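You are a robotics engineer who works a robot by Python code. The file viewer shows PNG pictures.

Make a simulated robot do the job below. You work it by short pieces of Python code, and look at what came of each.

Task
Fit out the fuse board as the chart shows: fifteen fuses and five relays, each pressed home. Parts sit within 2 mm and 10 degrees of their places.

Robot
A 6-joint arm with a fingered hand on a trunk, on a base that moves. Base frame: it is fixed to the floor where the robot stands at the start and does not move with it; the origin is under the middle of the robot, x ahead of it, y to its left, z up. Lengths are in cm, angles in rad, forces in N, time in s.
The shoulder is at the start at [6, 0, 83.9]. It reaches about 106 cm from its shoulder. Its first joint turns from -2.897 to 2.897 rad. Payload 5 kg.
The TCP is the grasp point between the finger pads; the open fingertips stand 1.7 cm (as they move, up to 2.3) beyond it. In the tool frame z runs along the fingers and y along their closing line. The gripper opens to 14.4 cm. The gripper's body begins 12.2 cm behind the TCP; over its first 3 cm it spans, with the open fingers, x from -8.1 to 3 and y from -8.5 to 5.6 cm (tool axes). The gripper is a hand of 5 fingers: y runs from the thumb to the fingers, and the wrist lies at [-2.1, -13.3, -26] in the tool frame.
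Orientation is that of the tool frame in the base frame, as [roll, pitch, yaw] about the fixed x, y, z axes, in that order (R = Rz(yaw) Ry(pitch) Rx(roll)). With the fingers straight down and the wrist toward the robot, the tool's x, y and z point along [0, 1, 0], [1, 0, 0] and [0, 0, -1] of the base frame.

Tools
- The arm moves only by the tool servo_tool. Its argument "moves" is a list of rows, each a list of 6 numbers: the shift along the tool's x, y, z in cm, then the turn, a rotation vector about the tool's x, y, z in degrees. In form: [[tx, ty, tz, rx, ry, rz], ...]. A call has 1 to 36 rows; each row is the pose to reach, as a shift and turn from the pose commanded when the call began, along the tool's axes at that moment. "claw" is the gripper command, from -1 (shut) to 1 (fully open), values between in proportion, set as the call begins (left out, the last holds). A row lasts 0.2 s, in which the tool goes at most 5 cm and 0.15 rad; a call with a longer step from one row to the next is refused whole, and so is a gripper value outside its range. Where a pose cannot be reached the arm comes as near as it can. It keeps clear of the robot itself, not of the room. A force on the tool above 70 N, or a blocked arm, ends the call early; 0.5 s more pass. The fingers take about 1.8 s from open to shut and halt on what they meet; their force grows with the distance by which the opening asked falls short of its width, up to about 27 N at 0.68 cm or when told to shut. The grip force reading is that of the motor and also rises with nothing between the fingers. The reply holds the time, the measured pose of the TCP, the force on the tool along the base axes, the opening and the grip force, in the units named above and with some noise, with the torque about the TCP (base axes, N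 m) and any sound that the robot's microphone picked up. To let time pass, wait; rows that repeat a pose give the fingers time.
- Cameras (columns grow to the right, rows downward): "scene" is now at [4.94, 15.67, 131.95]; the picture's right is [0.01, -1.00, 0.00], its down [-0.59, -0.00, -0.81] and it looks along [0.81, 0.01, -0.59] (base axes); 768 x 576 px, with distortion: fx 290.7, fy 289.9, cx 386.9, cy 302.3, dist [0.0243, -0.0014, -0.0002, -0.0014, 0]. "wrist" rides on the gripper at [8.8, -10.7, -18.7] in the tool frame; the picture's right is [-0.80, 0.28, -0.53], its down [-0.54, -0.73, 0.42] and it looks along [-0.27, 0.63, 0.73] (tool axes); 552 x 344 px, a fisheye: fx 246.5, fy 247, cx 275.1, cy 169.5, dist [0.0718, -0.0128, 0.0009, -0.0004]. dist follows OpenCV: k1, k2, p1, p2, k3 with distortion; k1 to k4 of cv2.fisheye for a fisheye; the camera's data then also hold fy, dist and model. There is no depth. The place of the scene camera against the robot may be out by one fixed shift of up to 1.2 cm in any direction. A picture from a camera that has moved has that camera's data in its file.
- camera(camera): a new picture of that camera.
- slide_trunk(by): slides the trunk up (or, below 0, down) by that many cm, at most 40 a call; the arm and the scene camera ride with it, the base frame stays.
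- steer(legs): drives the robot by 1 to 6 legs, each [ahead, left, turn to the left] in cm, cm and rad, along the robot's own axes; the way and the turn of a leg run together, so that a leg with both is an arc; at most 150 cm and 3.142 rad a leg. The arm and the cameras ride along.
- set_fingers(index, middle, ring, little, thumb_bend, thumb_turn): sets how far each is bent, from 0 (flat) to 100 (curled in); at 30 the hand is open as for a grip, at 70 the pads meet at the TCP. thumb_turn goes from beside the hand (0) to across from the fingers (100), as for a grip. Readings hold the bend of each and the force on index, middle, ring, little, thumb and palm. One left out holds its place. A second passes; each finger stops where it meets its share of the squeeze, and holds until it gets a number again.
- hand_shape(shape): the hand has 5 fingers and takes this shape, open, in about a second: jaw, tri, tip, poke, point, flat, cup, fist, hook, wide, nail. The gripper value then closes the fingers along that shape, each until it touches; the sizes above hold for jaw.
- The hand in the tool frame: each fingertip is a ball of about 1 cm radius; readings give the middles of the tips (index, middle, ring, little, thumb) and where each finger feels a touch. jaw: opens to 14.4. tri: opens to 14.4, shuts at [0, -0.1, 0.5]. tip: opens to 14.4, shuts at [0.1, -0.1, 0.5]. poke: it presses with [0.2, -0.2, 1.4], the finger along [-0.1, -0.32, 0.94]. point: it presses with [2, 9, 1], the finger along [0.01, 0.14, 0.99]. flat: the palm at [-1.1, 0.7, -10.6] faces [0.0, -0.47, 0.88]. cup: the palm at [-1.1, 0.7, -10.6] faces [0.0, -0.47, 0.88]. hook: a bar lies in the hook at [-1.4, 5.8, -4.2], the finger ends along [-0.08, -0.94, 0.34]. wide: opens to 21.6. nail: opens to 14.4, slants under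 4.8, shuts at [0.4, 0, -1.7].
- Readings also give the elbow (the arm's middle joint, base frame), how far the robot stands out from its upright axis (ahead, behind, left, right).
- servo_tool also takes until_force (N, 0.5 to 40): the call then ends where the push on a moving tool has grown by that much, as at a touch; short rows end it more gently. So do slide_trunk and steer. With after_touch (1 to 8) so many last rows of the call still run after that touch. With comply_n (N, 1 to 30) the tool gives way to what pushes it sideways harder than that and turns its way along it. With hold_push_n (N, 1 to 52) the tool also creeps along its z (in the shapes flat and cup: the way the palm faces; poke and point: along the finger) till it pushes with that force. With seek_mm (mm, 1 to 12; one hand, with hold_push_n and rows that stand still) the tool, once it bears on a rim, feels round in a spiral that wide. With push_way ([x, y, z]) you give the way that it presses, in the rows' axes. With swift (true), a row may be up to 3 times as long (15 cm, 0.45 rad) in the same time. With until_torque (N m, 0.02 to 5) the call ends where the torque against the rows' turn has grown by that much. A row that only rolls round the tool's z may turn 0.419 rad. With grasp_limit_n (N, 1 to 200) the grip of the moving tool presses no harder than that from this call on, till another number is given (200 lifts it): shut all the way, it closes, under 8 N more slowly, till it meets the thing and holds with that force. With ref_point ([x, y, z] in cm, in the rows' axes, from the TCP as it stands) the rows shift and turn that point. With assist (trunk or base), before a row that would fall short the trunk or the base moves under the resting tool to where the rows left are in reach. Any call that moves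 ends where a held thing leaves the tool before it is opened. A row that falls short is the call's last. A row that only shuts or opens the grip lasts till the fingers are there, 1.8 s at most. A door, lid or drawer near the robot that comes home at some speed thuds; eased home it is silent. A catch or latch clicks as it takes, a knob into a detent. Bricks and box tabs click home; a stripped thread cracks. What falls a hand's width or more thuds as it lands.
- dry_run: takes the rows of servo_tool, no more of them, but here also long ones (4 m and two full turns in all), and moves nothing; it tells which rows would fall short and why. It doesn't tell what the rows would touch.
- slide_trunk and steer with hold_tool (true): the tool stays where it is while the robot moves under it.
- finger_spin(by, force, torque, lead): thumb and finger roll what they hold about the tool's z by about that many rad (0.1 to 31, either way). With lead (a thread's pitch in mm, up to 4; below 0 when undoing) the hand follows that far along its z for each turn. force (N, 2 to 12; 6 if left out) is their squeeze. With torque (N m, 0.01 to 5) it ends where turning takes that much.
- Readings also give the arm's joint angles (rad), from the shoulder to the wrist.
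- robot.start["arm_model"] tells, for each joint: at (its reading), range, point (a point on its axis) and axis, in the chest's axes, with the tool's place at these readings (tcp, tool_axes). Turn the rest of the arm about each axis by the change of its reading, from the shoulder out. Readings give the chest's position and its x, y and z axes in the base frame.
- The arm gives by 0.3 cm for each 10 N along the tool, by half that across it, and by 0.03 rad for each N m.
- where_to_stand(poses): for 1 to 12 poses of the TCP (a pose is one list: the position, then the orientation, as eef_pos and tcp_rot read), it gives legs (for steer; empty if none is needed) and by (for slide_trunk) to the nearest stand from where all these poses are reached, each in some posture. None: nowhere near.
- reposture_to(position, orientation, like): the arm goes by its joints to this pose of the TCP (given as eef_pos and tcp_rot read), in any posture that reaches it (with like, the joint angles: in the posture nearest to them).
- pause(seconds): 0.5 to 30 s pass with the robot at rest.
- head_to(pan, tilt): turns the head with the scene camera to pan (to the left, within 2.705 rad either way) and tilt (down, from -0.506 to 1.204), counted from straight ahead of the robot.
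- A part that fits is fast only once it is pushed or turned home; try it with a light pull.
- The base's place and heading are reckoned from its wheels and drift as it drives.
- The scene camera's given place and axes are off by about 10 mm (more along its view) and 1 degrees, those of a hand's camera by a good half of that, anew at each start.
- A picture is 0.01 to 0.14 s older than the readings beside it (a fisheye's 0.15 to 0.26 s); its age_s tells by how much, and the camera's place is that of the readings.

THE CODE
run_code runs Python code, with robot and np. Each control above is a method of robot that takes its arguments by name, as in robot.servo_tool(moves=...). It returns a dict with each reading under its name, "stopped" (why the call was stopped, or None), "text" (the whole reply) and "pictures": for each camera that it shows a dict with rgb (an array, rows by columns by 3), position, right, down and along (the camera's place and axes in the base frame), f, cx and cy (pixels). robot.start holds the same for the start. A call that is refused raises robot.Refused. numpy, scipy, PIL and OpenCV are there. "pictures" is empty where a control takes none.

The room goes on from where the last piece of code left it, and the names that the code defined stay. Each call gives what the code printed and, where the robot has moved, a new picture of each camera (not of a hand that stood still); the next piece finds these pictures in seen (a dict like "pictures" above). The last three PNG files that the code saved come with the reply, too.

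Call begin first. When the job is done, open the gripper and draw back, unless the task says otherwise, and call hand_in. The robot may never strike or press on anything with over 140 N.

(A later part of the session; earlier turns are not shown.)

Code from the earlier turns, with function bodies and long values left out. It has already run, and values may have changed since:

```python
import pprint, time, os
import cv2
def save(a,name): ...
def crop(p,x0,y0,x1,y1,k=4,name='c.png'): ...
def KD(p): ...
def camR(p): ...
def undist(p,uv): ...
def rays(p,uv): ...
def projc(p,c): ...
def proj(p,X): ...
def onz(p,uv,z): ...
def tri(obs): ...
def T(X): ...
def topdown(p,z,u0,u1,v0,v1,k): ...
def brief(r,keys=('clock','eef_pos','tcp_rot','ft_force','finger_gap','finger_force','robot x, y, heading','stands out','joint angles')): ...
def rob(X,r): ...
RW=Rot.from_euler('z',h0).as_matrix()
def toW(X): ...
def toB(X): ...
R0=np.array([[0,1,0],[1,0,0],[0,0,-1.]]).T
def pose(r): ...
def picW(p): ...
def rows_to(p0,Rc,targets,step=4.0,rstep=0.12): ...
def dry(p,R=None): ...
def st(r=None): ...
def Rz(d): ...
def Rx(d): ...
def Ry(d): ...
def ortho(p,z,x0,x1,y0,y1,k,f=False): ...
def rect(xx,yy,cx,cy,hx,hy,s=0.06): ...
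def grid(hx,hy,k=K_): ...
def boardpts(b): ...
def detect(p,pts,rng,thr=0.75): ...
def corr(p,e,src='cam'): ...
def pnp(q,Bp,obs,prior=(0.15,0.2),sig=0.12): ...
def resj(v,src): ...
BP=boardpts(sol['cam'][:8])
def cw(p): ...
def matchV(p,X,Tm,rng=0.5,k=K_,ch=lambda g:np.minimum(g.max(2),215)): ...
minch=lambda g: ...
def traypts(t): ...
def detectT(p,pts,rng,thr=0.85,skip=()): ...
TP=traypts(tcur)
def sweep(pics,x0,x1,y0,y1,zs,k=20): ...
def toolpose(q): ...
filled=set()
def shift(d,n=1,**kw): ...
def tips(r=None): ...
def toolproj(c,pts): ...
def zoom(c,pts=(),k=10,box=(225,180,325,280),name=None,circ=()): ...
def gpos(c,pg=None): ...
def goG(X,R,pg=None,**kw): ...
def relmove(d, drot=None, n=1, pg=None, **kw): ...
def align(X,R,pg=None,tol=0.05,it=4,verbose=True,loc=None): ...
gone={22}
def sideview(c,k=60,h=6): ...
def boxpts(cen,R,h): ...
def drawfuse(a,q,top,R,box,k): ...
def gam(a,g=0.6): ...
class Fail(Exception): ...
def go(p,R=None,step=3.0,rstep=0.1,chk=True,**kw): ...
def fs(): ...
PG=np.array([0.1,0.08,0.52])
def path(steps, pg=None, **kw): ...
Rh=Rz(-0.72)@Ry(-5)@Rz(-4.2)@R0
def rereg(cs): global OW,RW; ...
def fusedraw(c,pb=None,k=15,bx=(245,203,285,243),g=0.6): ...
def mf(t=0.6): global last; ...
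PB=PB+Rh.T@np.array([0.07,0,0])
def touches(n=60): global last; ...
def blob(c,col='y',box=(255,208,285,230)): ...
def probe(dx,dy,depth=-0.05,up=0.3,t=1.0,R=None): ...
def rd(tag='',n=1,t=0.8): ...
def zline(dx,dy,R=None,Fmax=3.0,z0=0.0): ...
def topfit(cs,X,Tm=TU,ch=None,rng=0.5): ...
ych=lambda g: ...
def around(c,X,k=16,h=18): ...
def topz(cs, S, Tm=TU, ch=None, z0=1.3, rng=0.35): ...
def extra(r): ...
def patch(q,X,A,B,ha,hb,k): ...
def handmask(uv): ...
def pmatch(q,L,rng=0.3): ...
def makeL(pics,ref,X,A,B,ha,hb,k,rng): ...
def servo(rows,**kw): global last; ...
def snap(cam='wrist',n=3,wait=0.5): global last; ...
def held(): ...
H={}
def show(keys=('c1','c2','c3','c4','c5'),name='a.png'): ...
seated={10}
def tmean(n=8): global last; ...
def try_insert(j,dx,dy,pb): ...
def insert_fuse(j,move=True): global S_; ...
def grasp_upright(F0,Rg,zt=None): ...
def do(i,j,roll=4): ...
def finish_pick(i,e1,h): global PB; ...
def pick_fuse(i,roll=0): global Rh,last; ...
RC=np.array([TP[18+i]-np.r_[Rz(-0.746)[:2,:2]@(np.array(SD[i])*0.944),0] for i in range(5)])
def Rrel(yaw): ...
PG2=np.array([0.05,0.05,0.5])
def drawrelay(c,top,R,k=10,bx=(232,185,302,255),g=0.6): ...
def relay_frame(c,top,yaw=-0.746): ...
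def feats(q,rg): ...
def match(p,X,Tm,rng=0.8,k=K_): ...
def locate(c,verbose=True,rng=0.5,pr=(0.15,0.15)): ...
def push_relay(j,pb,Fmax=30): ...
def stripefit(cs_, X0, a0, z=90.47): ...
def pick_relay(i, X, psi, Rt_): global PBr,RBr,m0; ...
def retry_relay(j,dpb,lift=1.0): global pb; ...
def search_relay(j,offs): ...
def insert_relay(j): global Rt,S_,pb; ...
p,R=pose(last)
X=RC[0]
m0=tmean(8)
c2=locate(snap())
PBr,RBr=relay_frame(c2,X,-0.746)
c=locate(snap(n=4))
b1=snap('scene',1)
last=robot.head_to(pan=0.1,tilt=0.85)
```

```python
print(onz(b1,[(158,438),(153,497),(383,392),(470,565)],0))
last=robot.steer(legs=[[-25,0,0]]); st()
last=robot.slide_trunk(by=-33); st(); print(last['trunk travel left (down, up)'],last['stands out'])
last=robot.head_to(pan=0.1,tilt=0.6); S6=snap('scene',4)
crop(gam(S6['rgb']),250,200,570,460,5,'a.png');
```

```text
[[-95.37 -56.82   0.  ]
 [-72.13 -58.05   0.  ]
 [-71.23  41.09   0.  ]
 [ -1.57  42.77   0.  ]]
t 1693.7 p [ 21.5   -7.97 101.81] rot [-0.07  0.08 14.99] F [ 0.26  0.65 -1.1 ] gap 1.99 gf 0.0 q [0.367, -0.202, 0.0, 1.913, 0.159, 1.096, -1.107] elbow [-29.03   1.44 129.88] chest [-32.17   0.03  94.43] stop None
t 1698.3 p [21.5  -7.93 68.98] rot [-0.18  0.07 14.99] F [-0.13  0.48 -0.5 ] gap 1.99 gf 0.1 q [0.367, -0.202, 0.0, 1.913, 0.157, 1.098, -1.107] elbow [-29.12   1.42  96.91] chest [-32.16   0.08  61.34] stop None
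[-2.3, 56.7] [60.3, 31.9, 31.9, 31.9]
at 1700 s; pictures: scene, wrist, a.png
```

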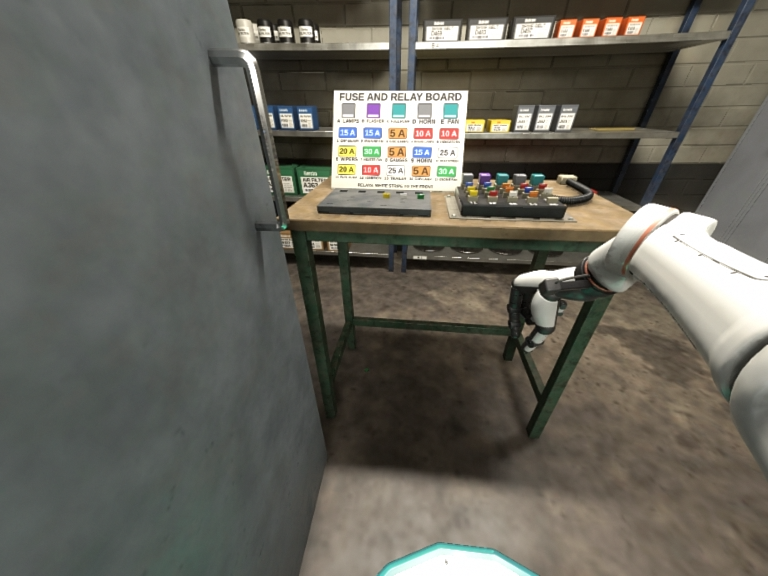

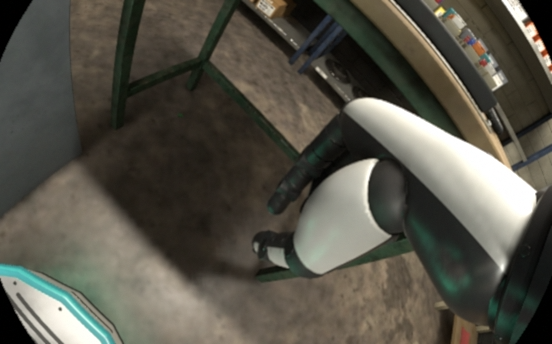

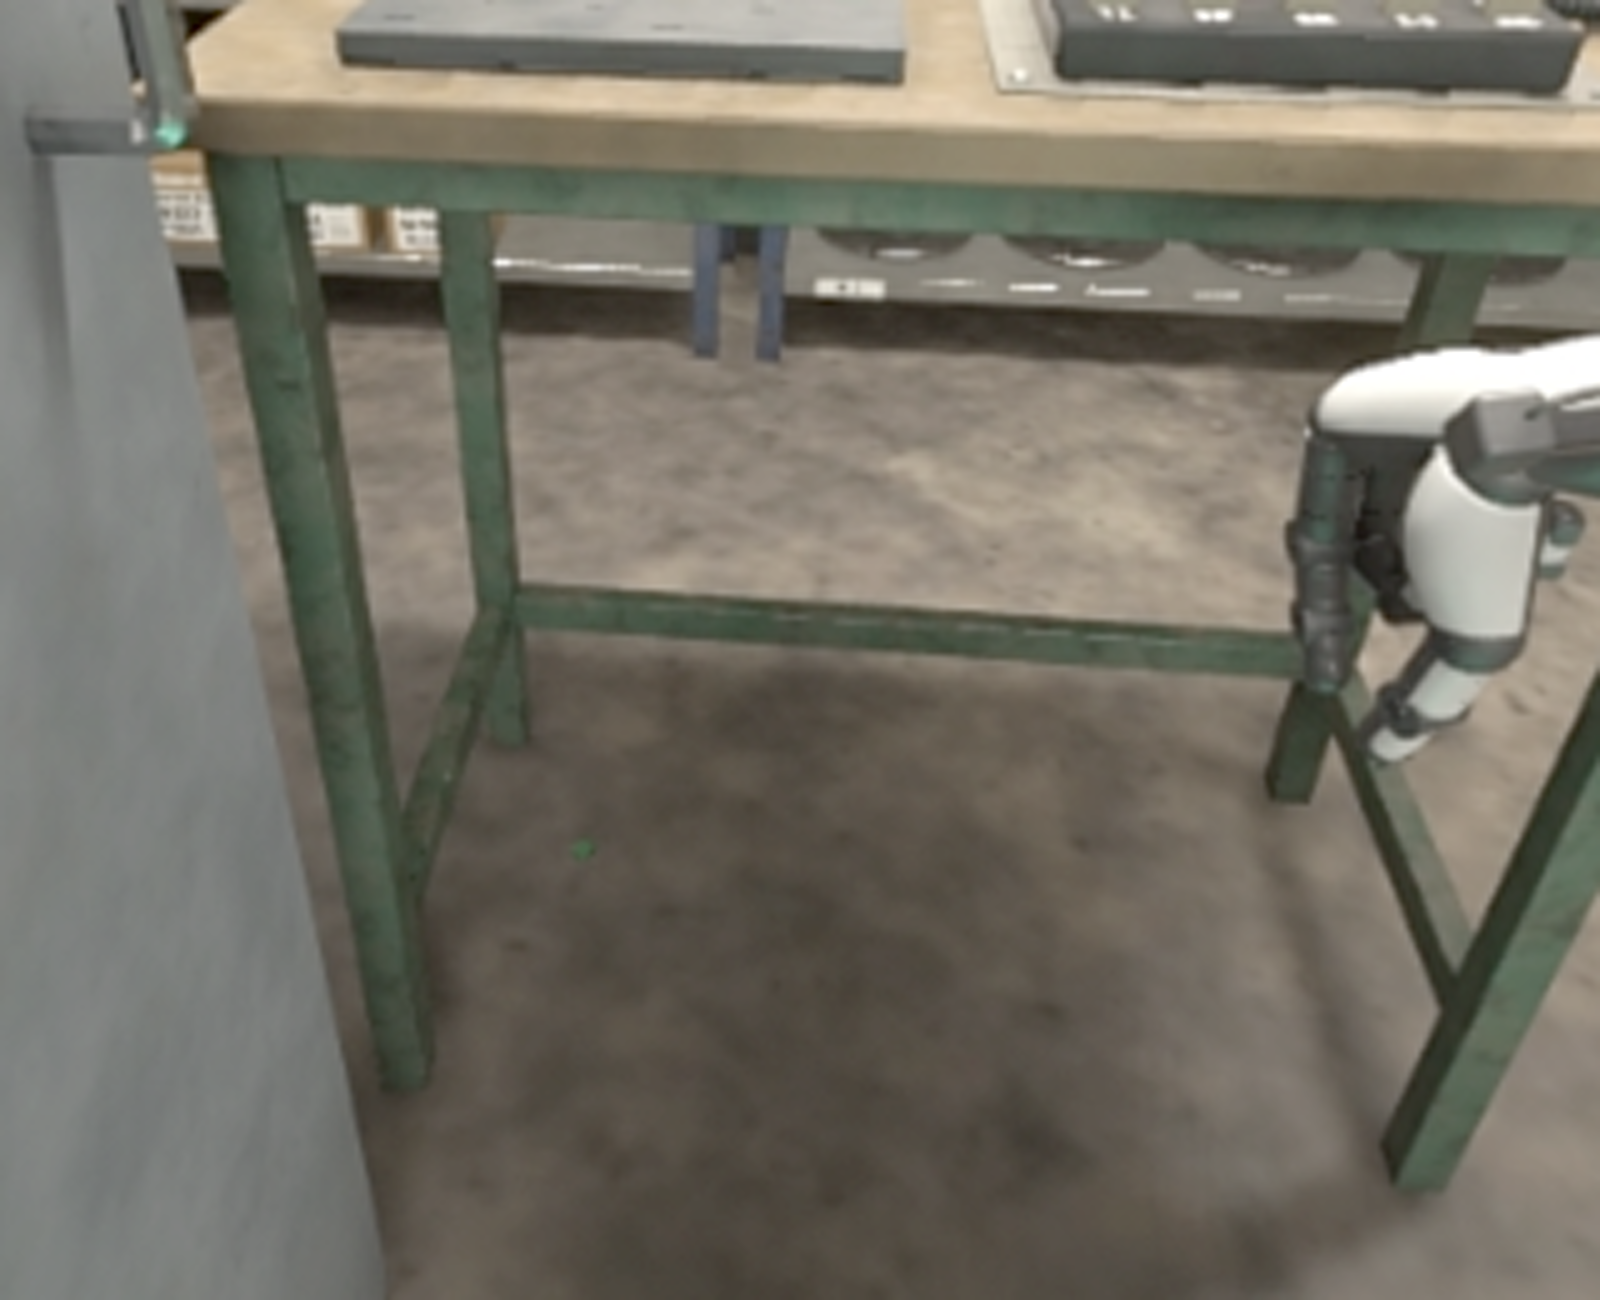

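```python
def px(u,v): return (250+u/5-0.4,200+v/5-0.4)
print('fuse',onz(S6,[px(582,849)],0.3))
legs=onz(S6,[px(428,1088),px(528,746),px(1395,1188),px(1270,800)],0); print('leg feet',legs)
def onx(p,uv,x): d=rays(p,[uv])[0]; return p['position']+d*(x-p['position'][0])/d[0]
print('back rail',onx(S6,px(900,605),legs[1][0]+2),onx(S6,px(900,650),legs[1][0]))
print('apron',onx(S6,px(900,232),legs[0][0]),'top edge',onx(S6,px(900,135),42))
print('door edge',onz(S6,[(327,455)],0))
for R,nm in ((Rz(50)@R0,'yaw50'),(Rz(15)@Ry(15)@R0,'pitch15'),(Rz(15)@R0,'yaw15')):
    for p in ([28,0,45],[30,5,20],[30,10,10],[36,20,1]):
        print(nm,p,dry(p,R).split('\n')[0][:150])
```

```text
fuse [[72.14 37.03  0.3 ]]
leg feet [[ 44.74  45.78   0.  ]
 [ 86.48  45.24   0.  ]
 [ 43.74 -32.68   0.  ]
 [ 86.18 -32.78   0.  ]]
back rail [88.48  6.88 20.77] [86.48  6.59 16.64]
apron [44.74 12.67 79.04] top edge [42.   13.24 85.21]
door edge [[28.87 44.91  0.  ]]
yaw50 [28, 0, 45] every row is in reach
yaw50 [30, 5, 20] every row is in reach
yaw50 [30, 10, 10] every row is in reach
yaw50 [36, 20, 1] every row is in reach
pitch15 [28, 0, 45] every row is in reach
pitch15 [30, 5, 20] every row is in reach
pitch15 [30, 10, 10] every row is in reach
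pitch15 [36, 20, 1] every row is in reach
yaw15 [28, 0, 45] every row is in reach
yaw15 [30, 5, 20] every row is in reach
yaw15 [30, 10, 10] would fall short: row 8 (row 8: joint 6 at its end (1 is at the shoulder); short by 8.0 cm and 0.035 rad; another posture of the arm reaches the last 
yaw15 [36, 20, 1] would fall short: row 8, 9, 10 (row 8: joint 6 at its end (1 is at the shoulder); short by 3.8 cm and 0.017 rad; another posture of the arm reaches th
at 1700 s; pictures: scene, wrist
```

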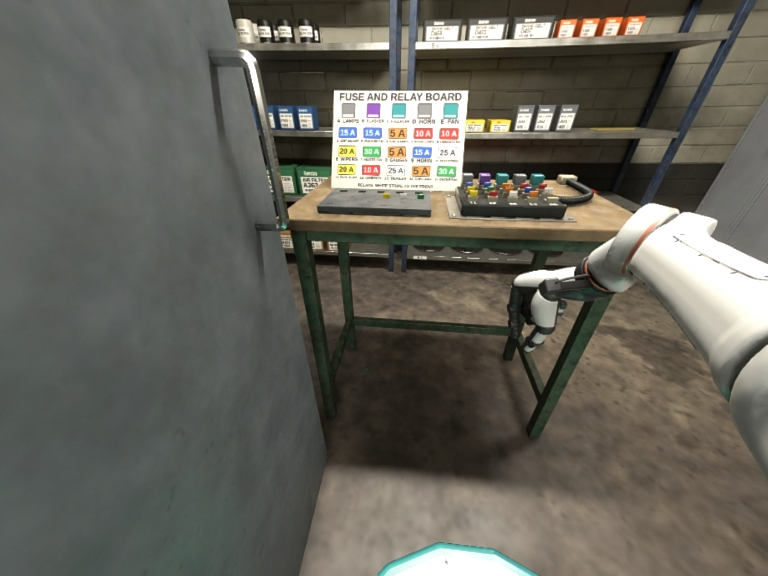

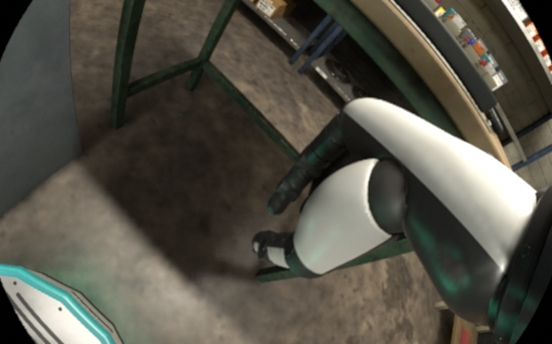

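```python
print(PG,PB,Rh,gone,filled,seated); print(TP[5],TP[17],BP[14],BP[13],BP[9])
pprint.pprint(robot.start['arm_model'])
```

```text
[0.1  0.08 0.52] [-0.03 -0.08  2.03] [[ 0.08  0.99  0.09]
 [ 0.99 -0.09  0.07]
 [ 0.08  0.08 -0.99]] {0, 1, 2, 3, 4, 5, 6, 7, 8, 9, 10, 11, 12, 13, 14, 18, 19, 20, 21, 22} {0, 1, 2, 3, 4, 5, 6, 7, 8, 9, 10, 11, 12, 13, 15, 16, 17, 18, 19} {0, 1, 2, 3, 4, 5, 6, 7, 8, 9, 10, 11, 12, 13, 15, 16, 17, 18, 19}
[48.75 14.26 89.23] [55.75 14.17 89.23] [ 49.24 -17.44  90.61] [ 49.3  -12.74  90.61] [ 53.45 -17.5   90.61]
{'at': [0.75922, -0.34174, 0.0, 1.33989, -0.23597, 2.00503, -1.28229],
 'axis': [[0.0, 0.0002, -1.0],
          [0.6883, 0.7254, 0.0001],
          [0.0, 0.0, 0.0],
          [0.6883, 0.7254, 0.0001],
          [0.6097, -0.5786, 0.5417],
          [0.964, 0.2459, 0.1009],
          [0.6023, 0.0002, -0.7983]],
 'point': [[6.0, -0.01, -17.14],
           [6.0, -0.01, 0.02],
           [3.42, 2.43, 10.02],
           [0.08, 5.6, 34.66],
           [6.54, -0.54, 45.07],
           [23.55, -16.68, 60.18],
           [27.77, -16.68, 54.59]],
 'range': [[-2.86234, 2.86234],
           [-1.46608, 2.05949],
           [0.0, 0.0],
           [0.03491, 2.56563],
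           [-2.86234, 2.86234],
           [-2.86234, 2.86234],
           [-3.00197, 3.00197]],
 'slides': [False, False, False, False, False, False, False],
 'tcp': [36.9, -14.54, 34.17],
 'tool_axes': [[0.0005, 1.0, 0.0006],
               [1.0, -0.0005, 0.0006],
               [0.0006, 0.0006, -1.0]]}
at 1700 s; pictures: none, as the robot has not moved
```

```python
R50=Rz(50)@R0
for P_ in ([25,-3,58],[28,0,45],[30,5,25],[38,14,14]):
    print(dry(np.array(P_,float),R50)[:200])
    go(np.array(P_,float),R50,step=3,rstep=0.1); st()
last=robot.head_to(pan=0.25,tilt=0.85)
cA=snap(); sA=snap('scene',n=2,wait=0)
u=proj(cw(cA),[72.2,36.7,0.2]); print(u)
save(cv2.resize(gam(cA['rgb']),None,fx=2,fy=2,interpolation=cv2.INTER_CUBIC),'a.png')
```

```text
every row is in reach
fingertips at the last pose, as now bent (base frame): [[94.2, 3.7, 57.3], [97.1, 4.1, 64.6], [98.2, 6.2, 65.8], [98.8, 7.7, 66.7], [98.2, 2.5, 57.4]]
t 1701.8 p [25.04 -3.15 58.03] rot [ 0.18  0.04 50.17] F [ 0.3  0.2 -0.1] gap 1.99 gf 0.0 q [0.325, 0.099, 0.0, 1.866, 0.372, 1.223, -1.866] elbow [-19.15  -2.3   96.05] chest [-32.14   0.09  61.35] stop None
every row is in reach
fingertips at the last pose, as now bent (base frame): [[90.2, 5.3, 44.3], [93.1, 5.7, 51.6], [94.2, 7.8, 52.8], [94.8, 9.3, 53.7], [94.2, 4.1, 44.4]]
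t 1703.2 p [27.84 -0.26 44.88] rot [-0.19  0.41 49.6 ] F [-0.04 -0.09  1.1 ] gap 1.99 gf 0.1 q [0.241, 0.304, 0.0, 1.951, 0.63, 0.904, -1.955] elbow [-12.23  -3.27  94.16] chest [-32.12   0.09  61.35] stop None
every row is in reach
fingertips at the last pose, as now bent (base frame): [[84.4, 5.5, 24.4], [87.3, 5.9, 31.7], [88.4, 7.9, 32.9], [89.0, 9.4, 33.8], [88.4, 4.3, 24.5]]
t 1705.6 p [30.43  5.21 24.77] rot [-0.02 -0.37 50.06] F [ 0.26 -0.43  0.1 ] gap 1.99 gf 0.0 q [0.131, 0.738, 0.0, 1.899, 1.215, 0.637, -2.409] elbow [-0.22 -3.47 84.81] chest [-32.1    0.09  61.34] stop None
every row is in reach
fingertips at the last pose, as now bent (base frame): [[73.4, 9.2, 13.7], [76.3, 9.6, 21.0], [77.4, 11.7, 22.2], [78.0, 13.2, 23.1], [77.4, 8.0, 13.8]]
t 1707.3 p [37.94 14.03 14.23] rot [-0.04 -0.06 50.17] F [0.24 0.33 1.7 ] gap 1.99 gf 0.1 q [-0.042, 1.101, 0.0, 1.517, 1.323, 0.541, -2.311] elbow [ 7.07  1.64 74.24] chest [-32.15   0.11  61.38] stop None
[[326.15 125.13]]
at 1709 s; pictures: scene, wrist, a.png
```

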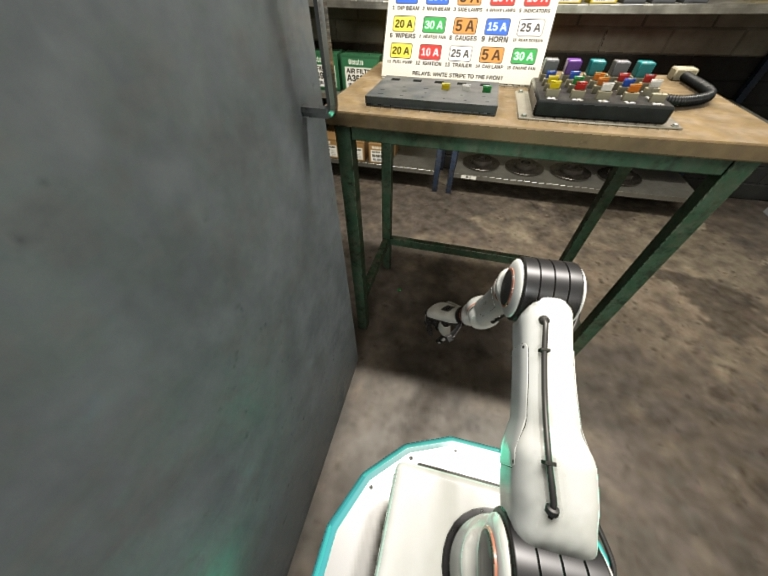

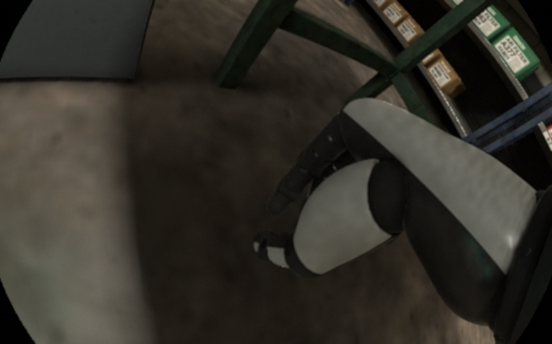

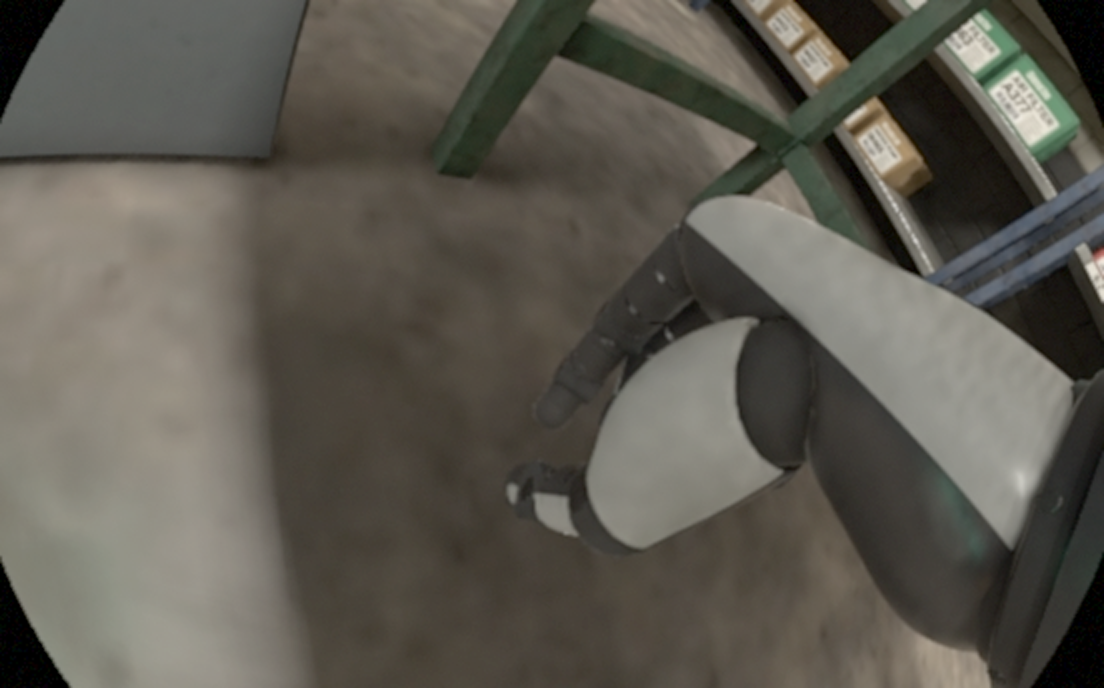

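```python
last=robot.slide_trunk(by=-1.5); st()
go(np.array([42,20,9.]),R50); st()
last=robot.steer(legs=[[20,3,0]]); st()
print(toW(np.r_[last['robot x, y, heading'][:2],0]), last['robot x, y, heading'][2]-np.arctan2(RW[1,0],RW[0,0]))
cA=snap(); sA=snap('scene',n=2,wait=0)
u=proj(cw(cA),[72.2,36.7,0.2]); print(u)
a=cv2.resize(gam(cA['rgb'],0.5),None,fx=3,fy=3,interpolation=cv2.INTER_CUBIC); cv2.circle(a,tuple(((u[0]+.5)*3).astype(int)),30,(255,0,255),1); save(a,'a.png')
```

```text
t 1709.9 p [38.07 14.03 12.67] rot [-0.04 -0.06 50.17] F [-0.76 -0.56  1.  ] gap 1.99 gf 0.1 q [-0.042, 1.105, 0.0, 1.513, 1.323, 0.541, -2.309] elbow [ 7.21  1.51 72.28] chest [-32.08   0.13  59.93] stop None
t 1710.9 p [41.66 19.99  9.08] rot [-0.06  0.27 50.17] F [ 0.59 -1.21  0.7 ] gap 1.99 gf 0.1 q [-0.134, 1.272, 0.0, 1.258, 1.206, 0.499, -2.07] elbow [ 8.37  4.81 66.51] chest [-32.06   0.14  59.94] stop None
t 1712.5 p [61.94 22.88  9.2 ] rot [-0.04 -0.05 50.12] F [ 0.76  0.02 -0.5 ] gap 1.99 gf 0.1 q [-0.134, 1.271, 0.0, 1.262, 1.218, 0.499, -2.084] elbow [28.47  7.95 66.83] chest [-12.17   3.24  59.92] stop None
[-12.21   3.36   0.  ] -0.0017128266259400782
[[270.82 143.34]]
at 1713 s; pictures: scene, wrist, a.png
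```

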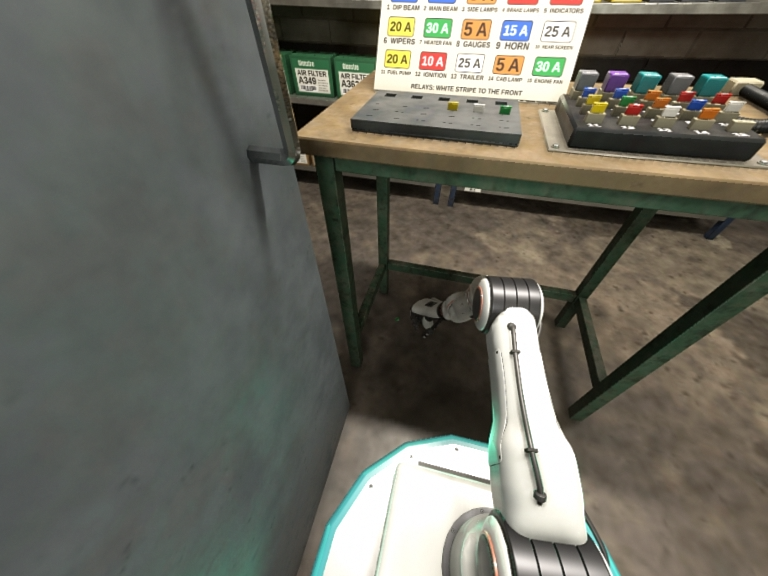

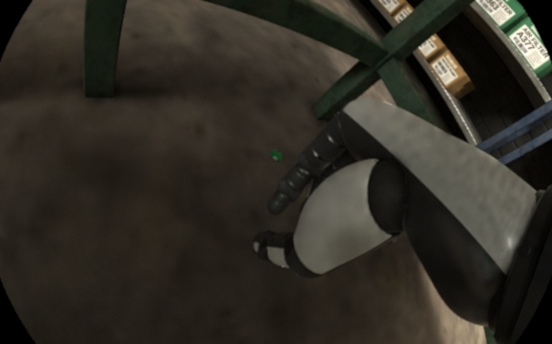

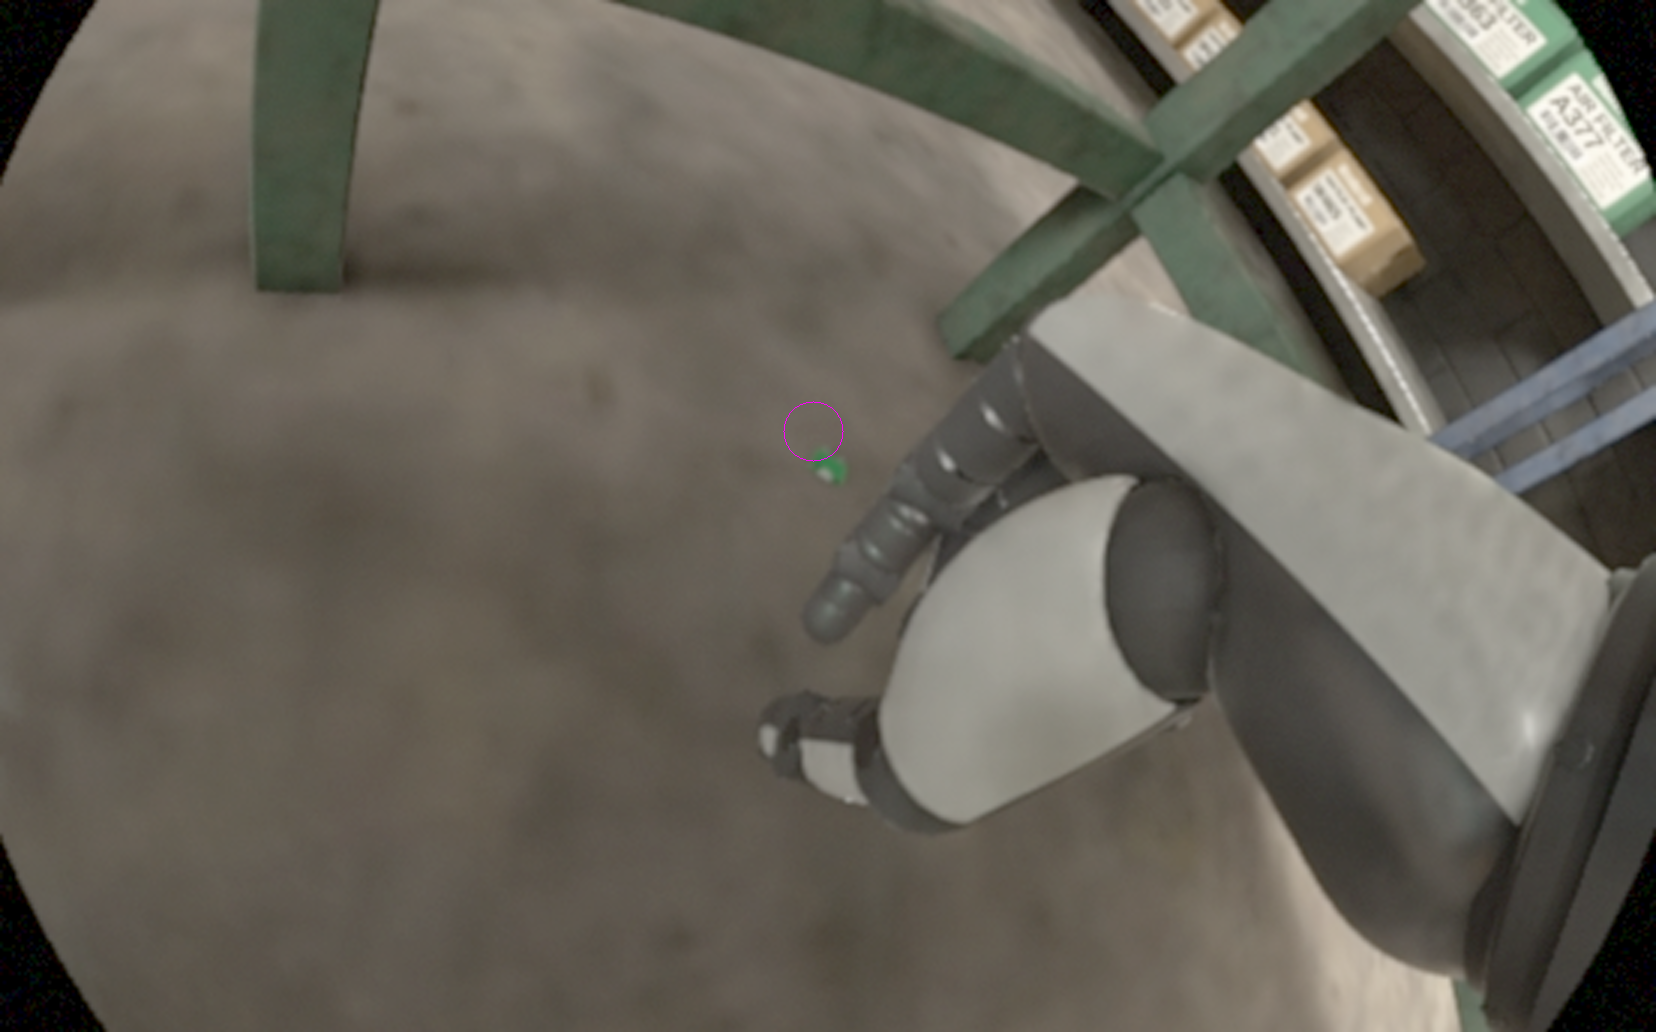

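```python
qA=cw(cA)
def px3(u): return [u[0]/3-0.5,u[1]/3-0.5]
print('fuse',onz(qA,[px3((829,467))],0.25))
print('front leg',onz(qA,[px3((257,291)),px3((343,292))],0))
print('back leg',onz(qA,[px3((938,322)),px3((950,355)),px3((985,362))],0))
print('scene fuse',onz(sA,[[398.5,319.5]],0.25))
last=robot.steer(legs=[[12,0,0]]); st()
print(toW(np.r_[last['robot x, y, heading'][:2],0]))
go(np.array([69,26,7.]),R50); st()
cB=snap(n=5); sB=snap('scene',n=2,wait=0)
a=cv2.resize(gam(cB['rgb'],0.5),None,fx=3,fy=3,interpolation=cv2.INTER_CUBIC); save(a,'a.png')
```

```text
fuse [[72.37 34.49  0.25]]
front leg [[44.96 43.93  0.  ]
 [48.84 44.01  0.  ]]
back leg [[86.91 46.36  0.  ]
 [86.62 43.42  0.  ]
 [90.3  43.23  0.  ]]
scene fuse [[72.29 35.94  0.25]]
t 1714.3 p [73.8  22.9   9.31] rot [-0.04 -0.05 50.12] F [-0.04  0.45  0.6 ] gap 1.99 gf 0.0 q [-0.134, 1.271, 0.0, 1.262, 1.218, 0.501, -2.084] elbow [40.53  7.83 66.61] chest [-0.09  3.32 59.93] stop None
[-0.21  3.11  0.  ]
t 1715.3 p [69.23 26.04  7.01] rot [-0.15 -0.1  50.  ] F [-0.46 -0.35 -0.1 ] gap 1.99 gf 0.1 q [-0.201, 1.25, 0.0, 1.405, 1.573, 0.449, -2.379] elbow [39.95  9.89 67.3 ] chest [-0.07  3.32 59.93] stop None
at 1716 s; pictures: scene, wrist, a.png
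```

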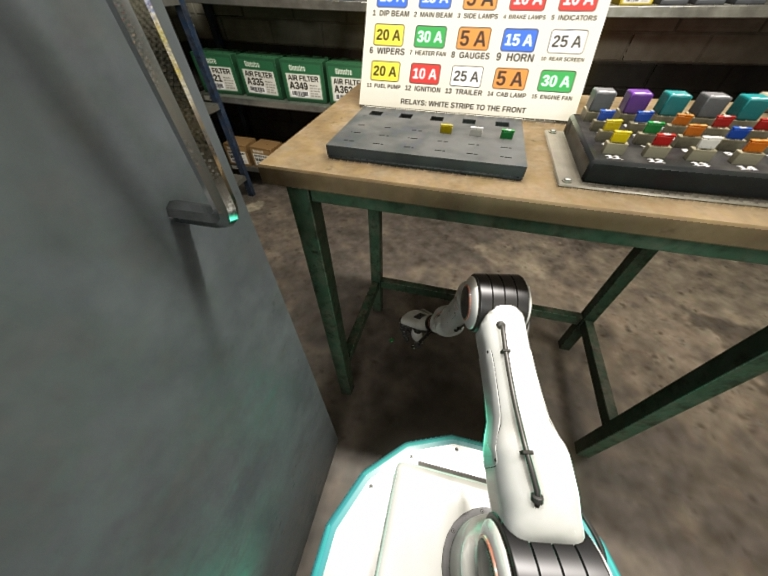

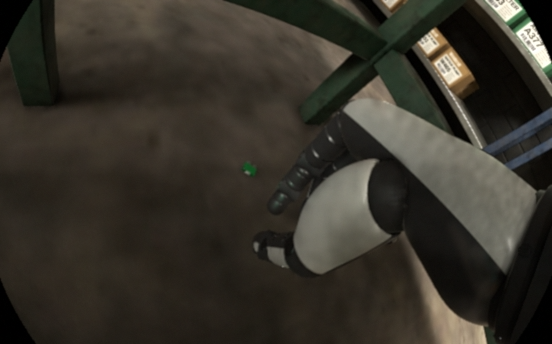

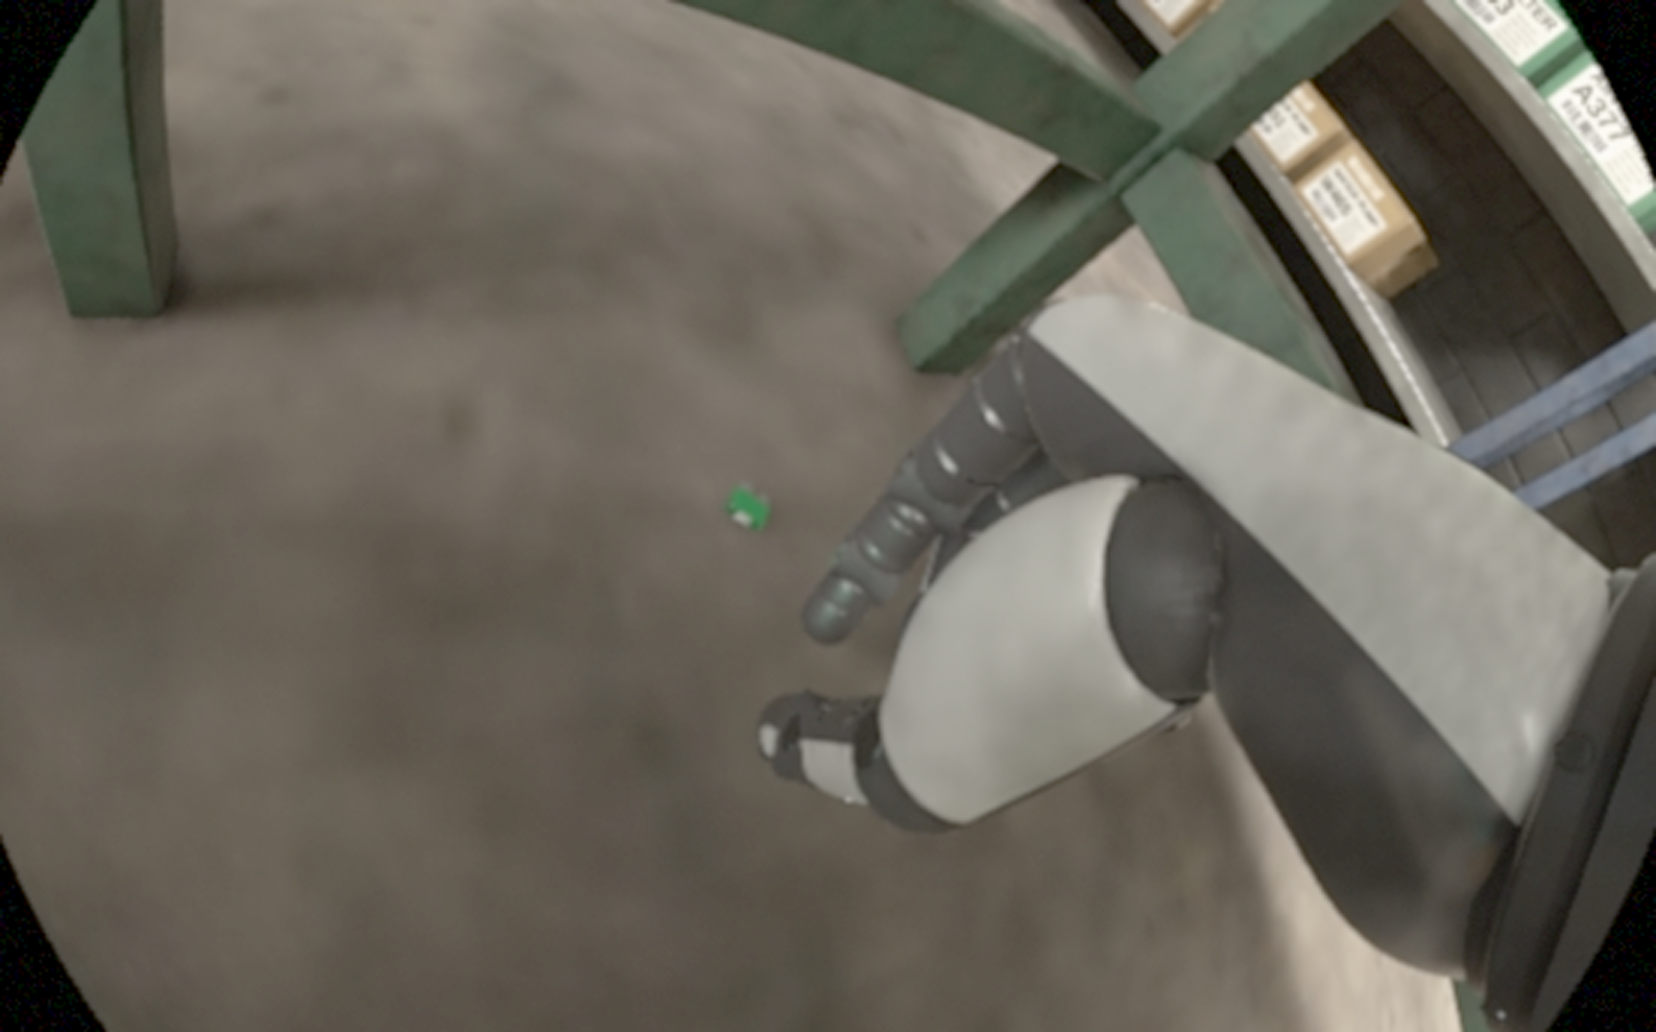

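```python
qB=cw(cB)
Xf=onz(qB,[px3((748,508))],0.3)[0]; print('fuse',Xf)
print('front leg',onz(qB,[px3((70,316)),px3((160,316))],0))
print('back leg',onz(qB,[px3((902,340)),px3((915,370)),px3((955,372))],0))
print(tri([(qA,px3((1163,158))),(qB,px3((1160,128)))]), tri([(qA,px3((1125,203))),(qB,px3((1105,180)))]))
last=robot.hand_shape(shape='nail'); servo([[0]*6]*3,claw=-0.5); print(last['finger_gap'],last['fingertips'])
go(np.array([Xf[0]-2,Xf[1]-3,3.5]),R50); st()
cC=snap(n=6)
qC=cw(cC)
o=ortho(qC,0.3,Xf[0]-4,Xf[0]+4,Xf[1]-4,Xf[1]+4,80); save(np.hstack([gam(o,0.5),gam(ortho(qB,0.3,Xf[0]-4,Xf[0]+4,Xf[1]-4,Xf[1]+4,80),0.5)]),'a.png')
save(gam(zoom(cC,k=8,box=(210,140,330,270)),0.5),'b.png')
```

```text
fuse [72.6  34.42  0.3 ]
front leg [[45.04 44.03  0.  ]
 [48.82 43.94  0.  ]]
back leg [[87.07 45.28  0.  ]
 [87.11 43.05  0.  ]
 [90.77 43.24  0.  ]]
(array([90.6 , 46.32, 18.91]), [array([ 0.6, -0. ]), array([-0.7,  0. ])]) (array([83.01, 41.11, 17.28]), [array([-0.3,  0.3]), array([ 0.4, -0.3])])
3.75 [[0.25, 2.98, -1.62], [-1.24, -0.58, -6.8], [-3.47, -1.02, -7.83], [-5.08, -1.18, -8.72], [0.17, -2.98, -1.8]]
t 1720.5 p [70.4  31.44  3.5 ] rot [-0.14  0.17 50.12] F [ 0.05 -0.67 -0.2 ] gap 3.75 gf 0.2 q [-0.284, 1.384, 0.0, 1.215, 1.508, 0.396, -2.206] elbow [40.12 13.26 62.79] chest [-0.08  3.33 59.94] stop None
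at 1721 s; pictures: scene, wrist, a.png, b.png
```

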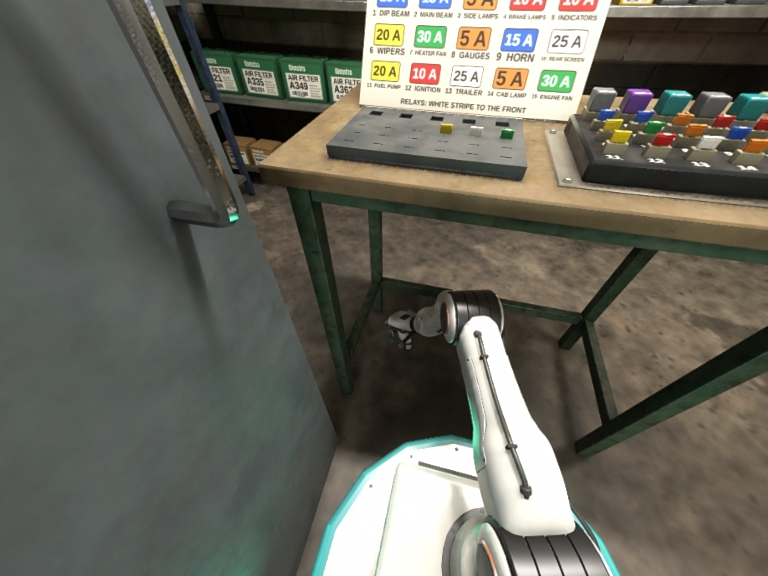

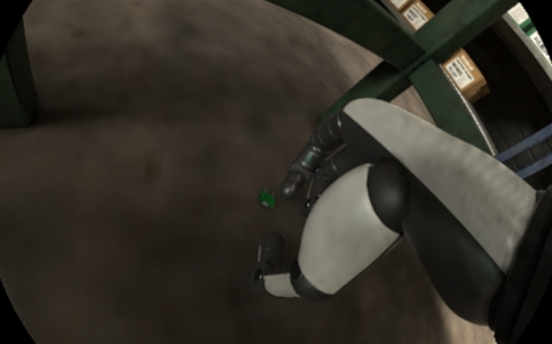

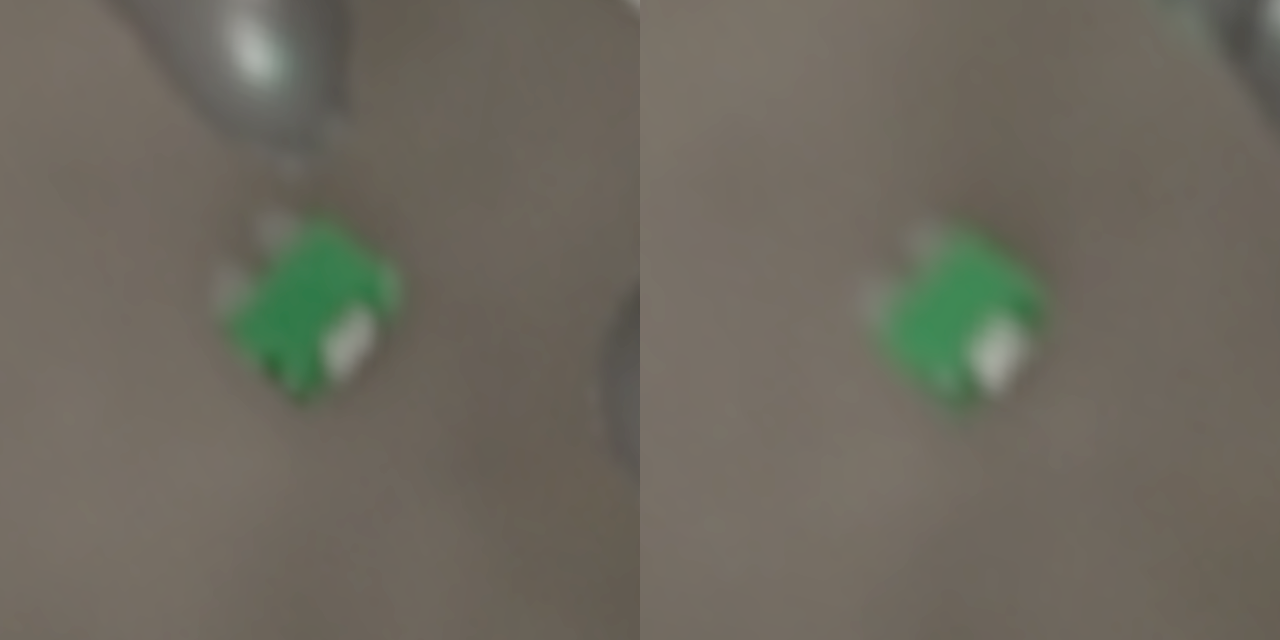

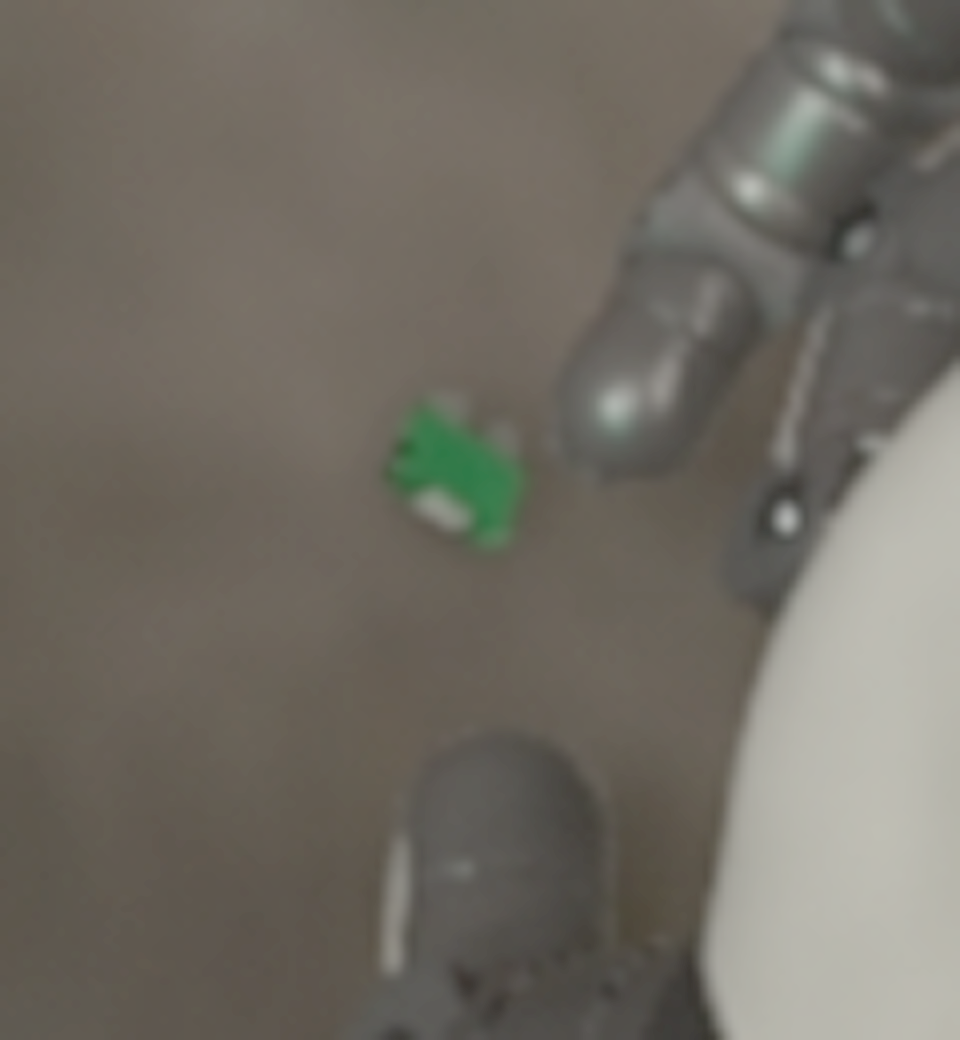

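```python
def flatbox(cen,ang,zf):
    # cen: body centre xy, ang: direction of blades (deg); returns centre and axes (thickness, long, up-from-blades)
    b=np.array([np.cos(np.radians(ang)),np.sin(np.radians(ang)),0]); Rf=np.stack([[0,0,1.],np.cross(-b,[0,0,1.]),-b],1)
    return np.array([cen[0],cen[1],zf+0.25]),Rf
def fitflat(q,zf,cen,ang,name=None):
    X0,_=flatbox(cen,ang,zf); u=proj(q,X0)[0].round().astype(int); h=18; box=np.array([u[0]-h,u[1]-h,u[0]+h,u[1]+h])
    im=q['f32'][box[1]:box[3],box[0]:box[2]]; g=(im[...,1]-im[...,0])/(im.sum(2)/3+10); bg=np.median(g); fg=np.percentile(g,98.5); g=np.clip((g-bg)/(fg-bg),0,1)
    br=im.min(2); w=1-np.clip((br/np.median(br)-1.15)*4,0,1); w=cv2.erode(w,np.ones((2,2)))
    def sil(x):
        X,Rf=flatbox(x[:2],x[2],zf); uv=(proj(q,boxpts(X,Rf,np.array([0.24,0.96,0.615])))-box[:2]+0.5)*8-0.5
        m=np.zeros((2*h*8,2*h*8),np.uint8); cv2.fillConvexPoly(m,cv2.convexHull(np.round(uv*16).astype(np.int32)),255,cv2.LINE_AA,4)
        return cv2.resize(cv2.GaussianBlur(m.astype(np.float32)/255,(0,0),6),(2*h,2*h),interpolation=cv2.INTER_AREA)
    from scipy.optimize import minimize
    x0=np.array([cen[0],cen[1],ang]); 
    s=minimize(lambda x:((w*(sil(x)-g))**2).sum(),x0,method='Nelder-Mead',options=dict(initial_simplex=x0+np.array([[0,0,0],[.3,0,0],[0,.3,0],[0,0,6]]),xatol=0.005,fatol=1e-3))
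    X,Rf=flatbox(s.x[:2],s.x[2],zf); a=gam(zoom(q,k=16,box=tuple(box)),0.5); a=drawfuse(a,q,X+Rf[:,2]*0.615,Rf,box,16)
    if name: save(a,name)
    return s.x,s.fun,a
xf,e_,aC=fitflat(qC,0,[72.75,34.52],48.6); print(xf,e_)
xb,e_,aB=fitflat(qB,0,[72.75,34.52],48.6); print(xb,e_)
PN=np.array([0.25,0,-0.4])
bd=np.array([np.cos(np.radians(xf[2])),np.sin(np.radians(xf[2])),0]); Rn1=Rz(xf[2])@R0
Cn=np.r_[xf[:2],0]+bd*0.3
goG(Cn+[0,0,1.6],Rn1,PN); st()
cD=snap(n=4); xd,e_,aD=fitflat(cw(cD),0,xf[:2],xf[2]); print(xd,e_)
save(np.hstack([aB,aC,aD]),'a.png'); save(gam(zoom(cD,k=8,box=(210,160,330,290)),0.5),'b.png')
```

```text
[72.77 34.51 43.48] 12.669188499450684
[72.64 34.44 36.78] 7.084425926208496
t 1721.9 p [73.23 34.56  1.09] rot [ 0.05  0.18 43.64] F [1.34 1.19 0.5 ] gap 3.76 gf 0.0 q [-0.337, 1.511, 0.0, 1.004, 1.395, 0.295, -1.888] elbow [39.39 14.91 58.12] chest [-0.07  3.34 59.94] stop None
[72.84 34.65 71.97] 20.9873104095459
at 1722 s; pictures: scene, wrist, a.png, b.png
```

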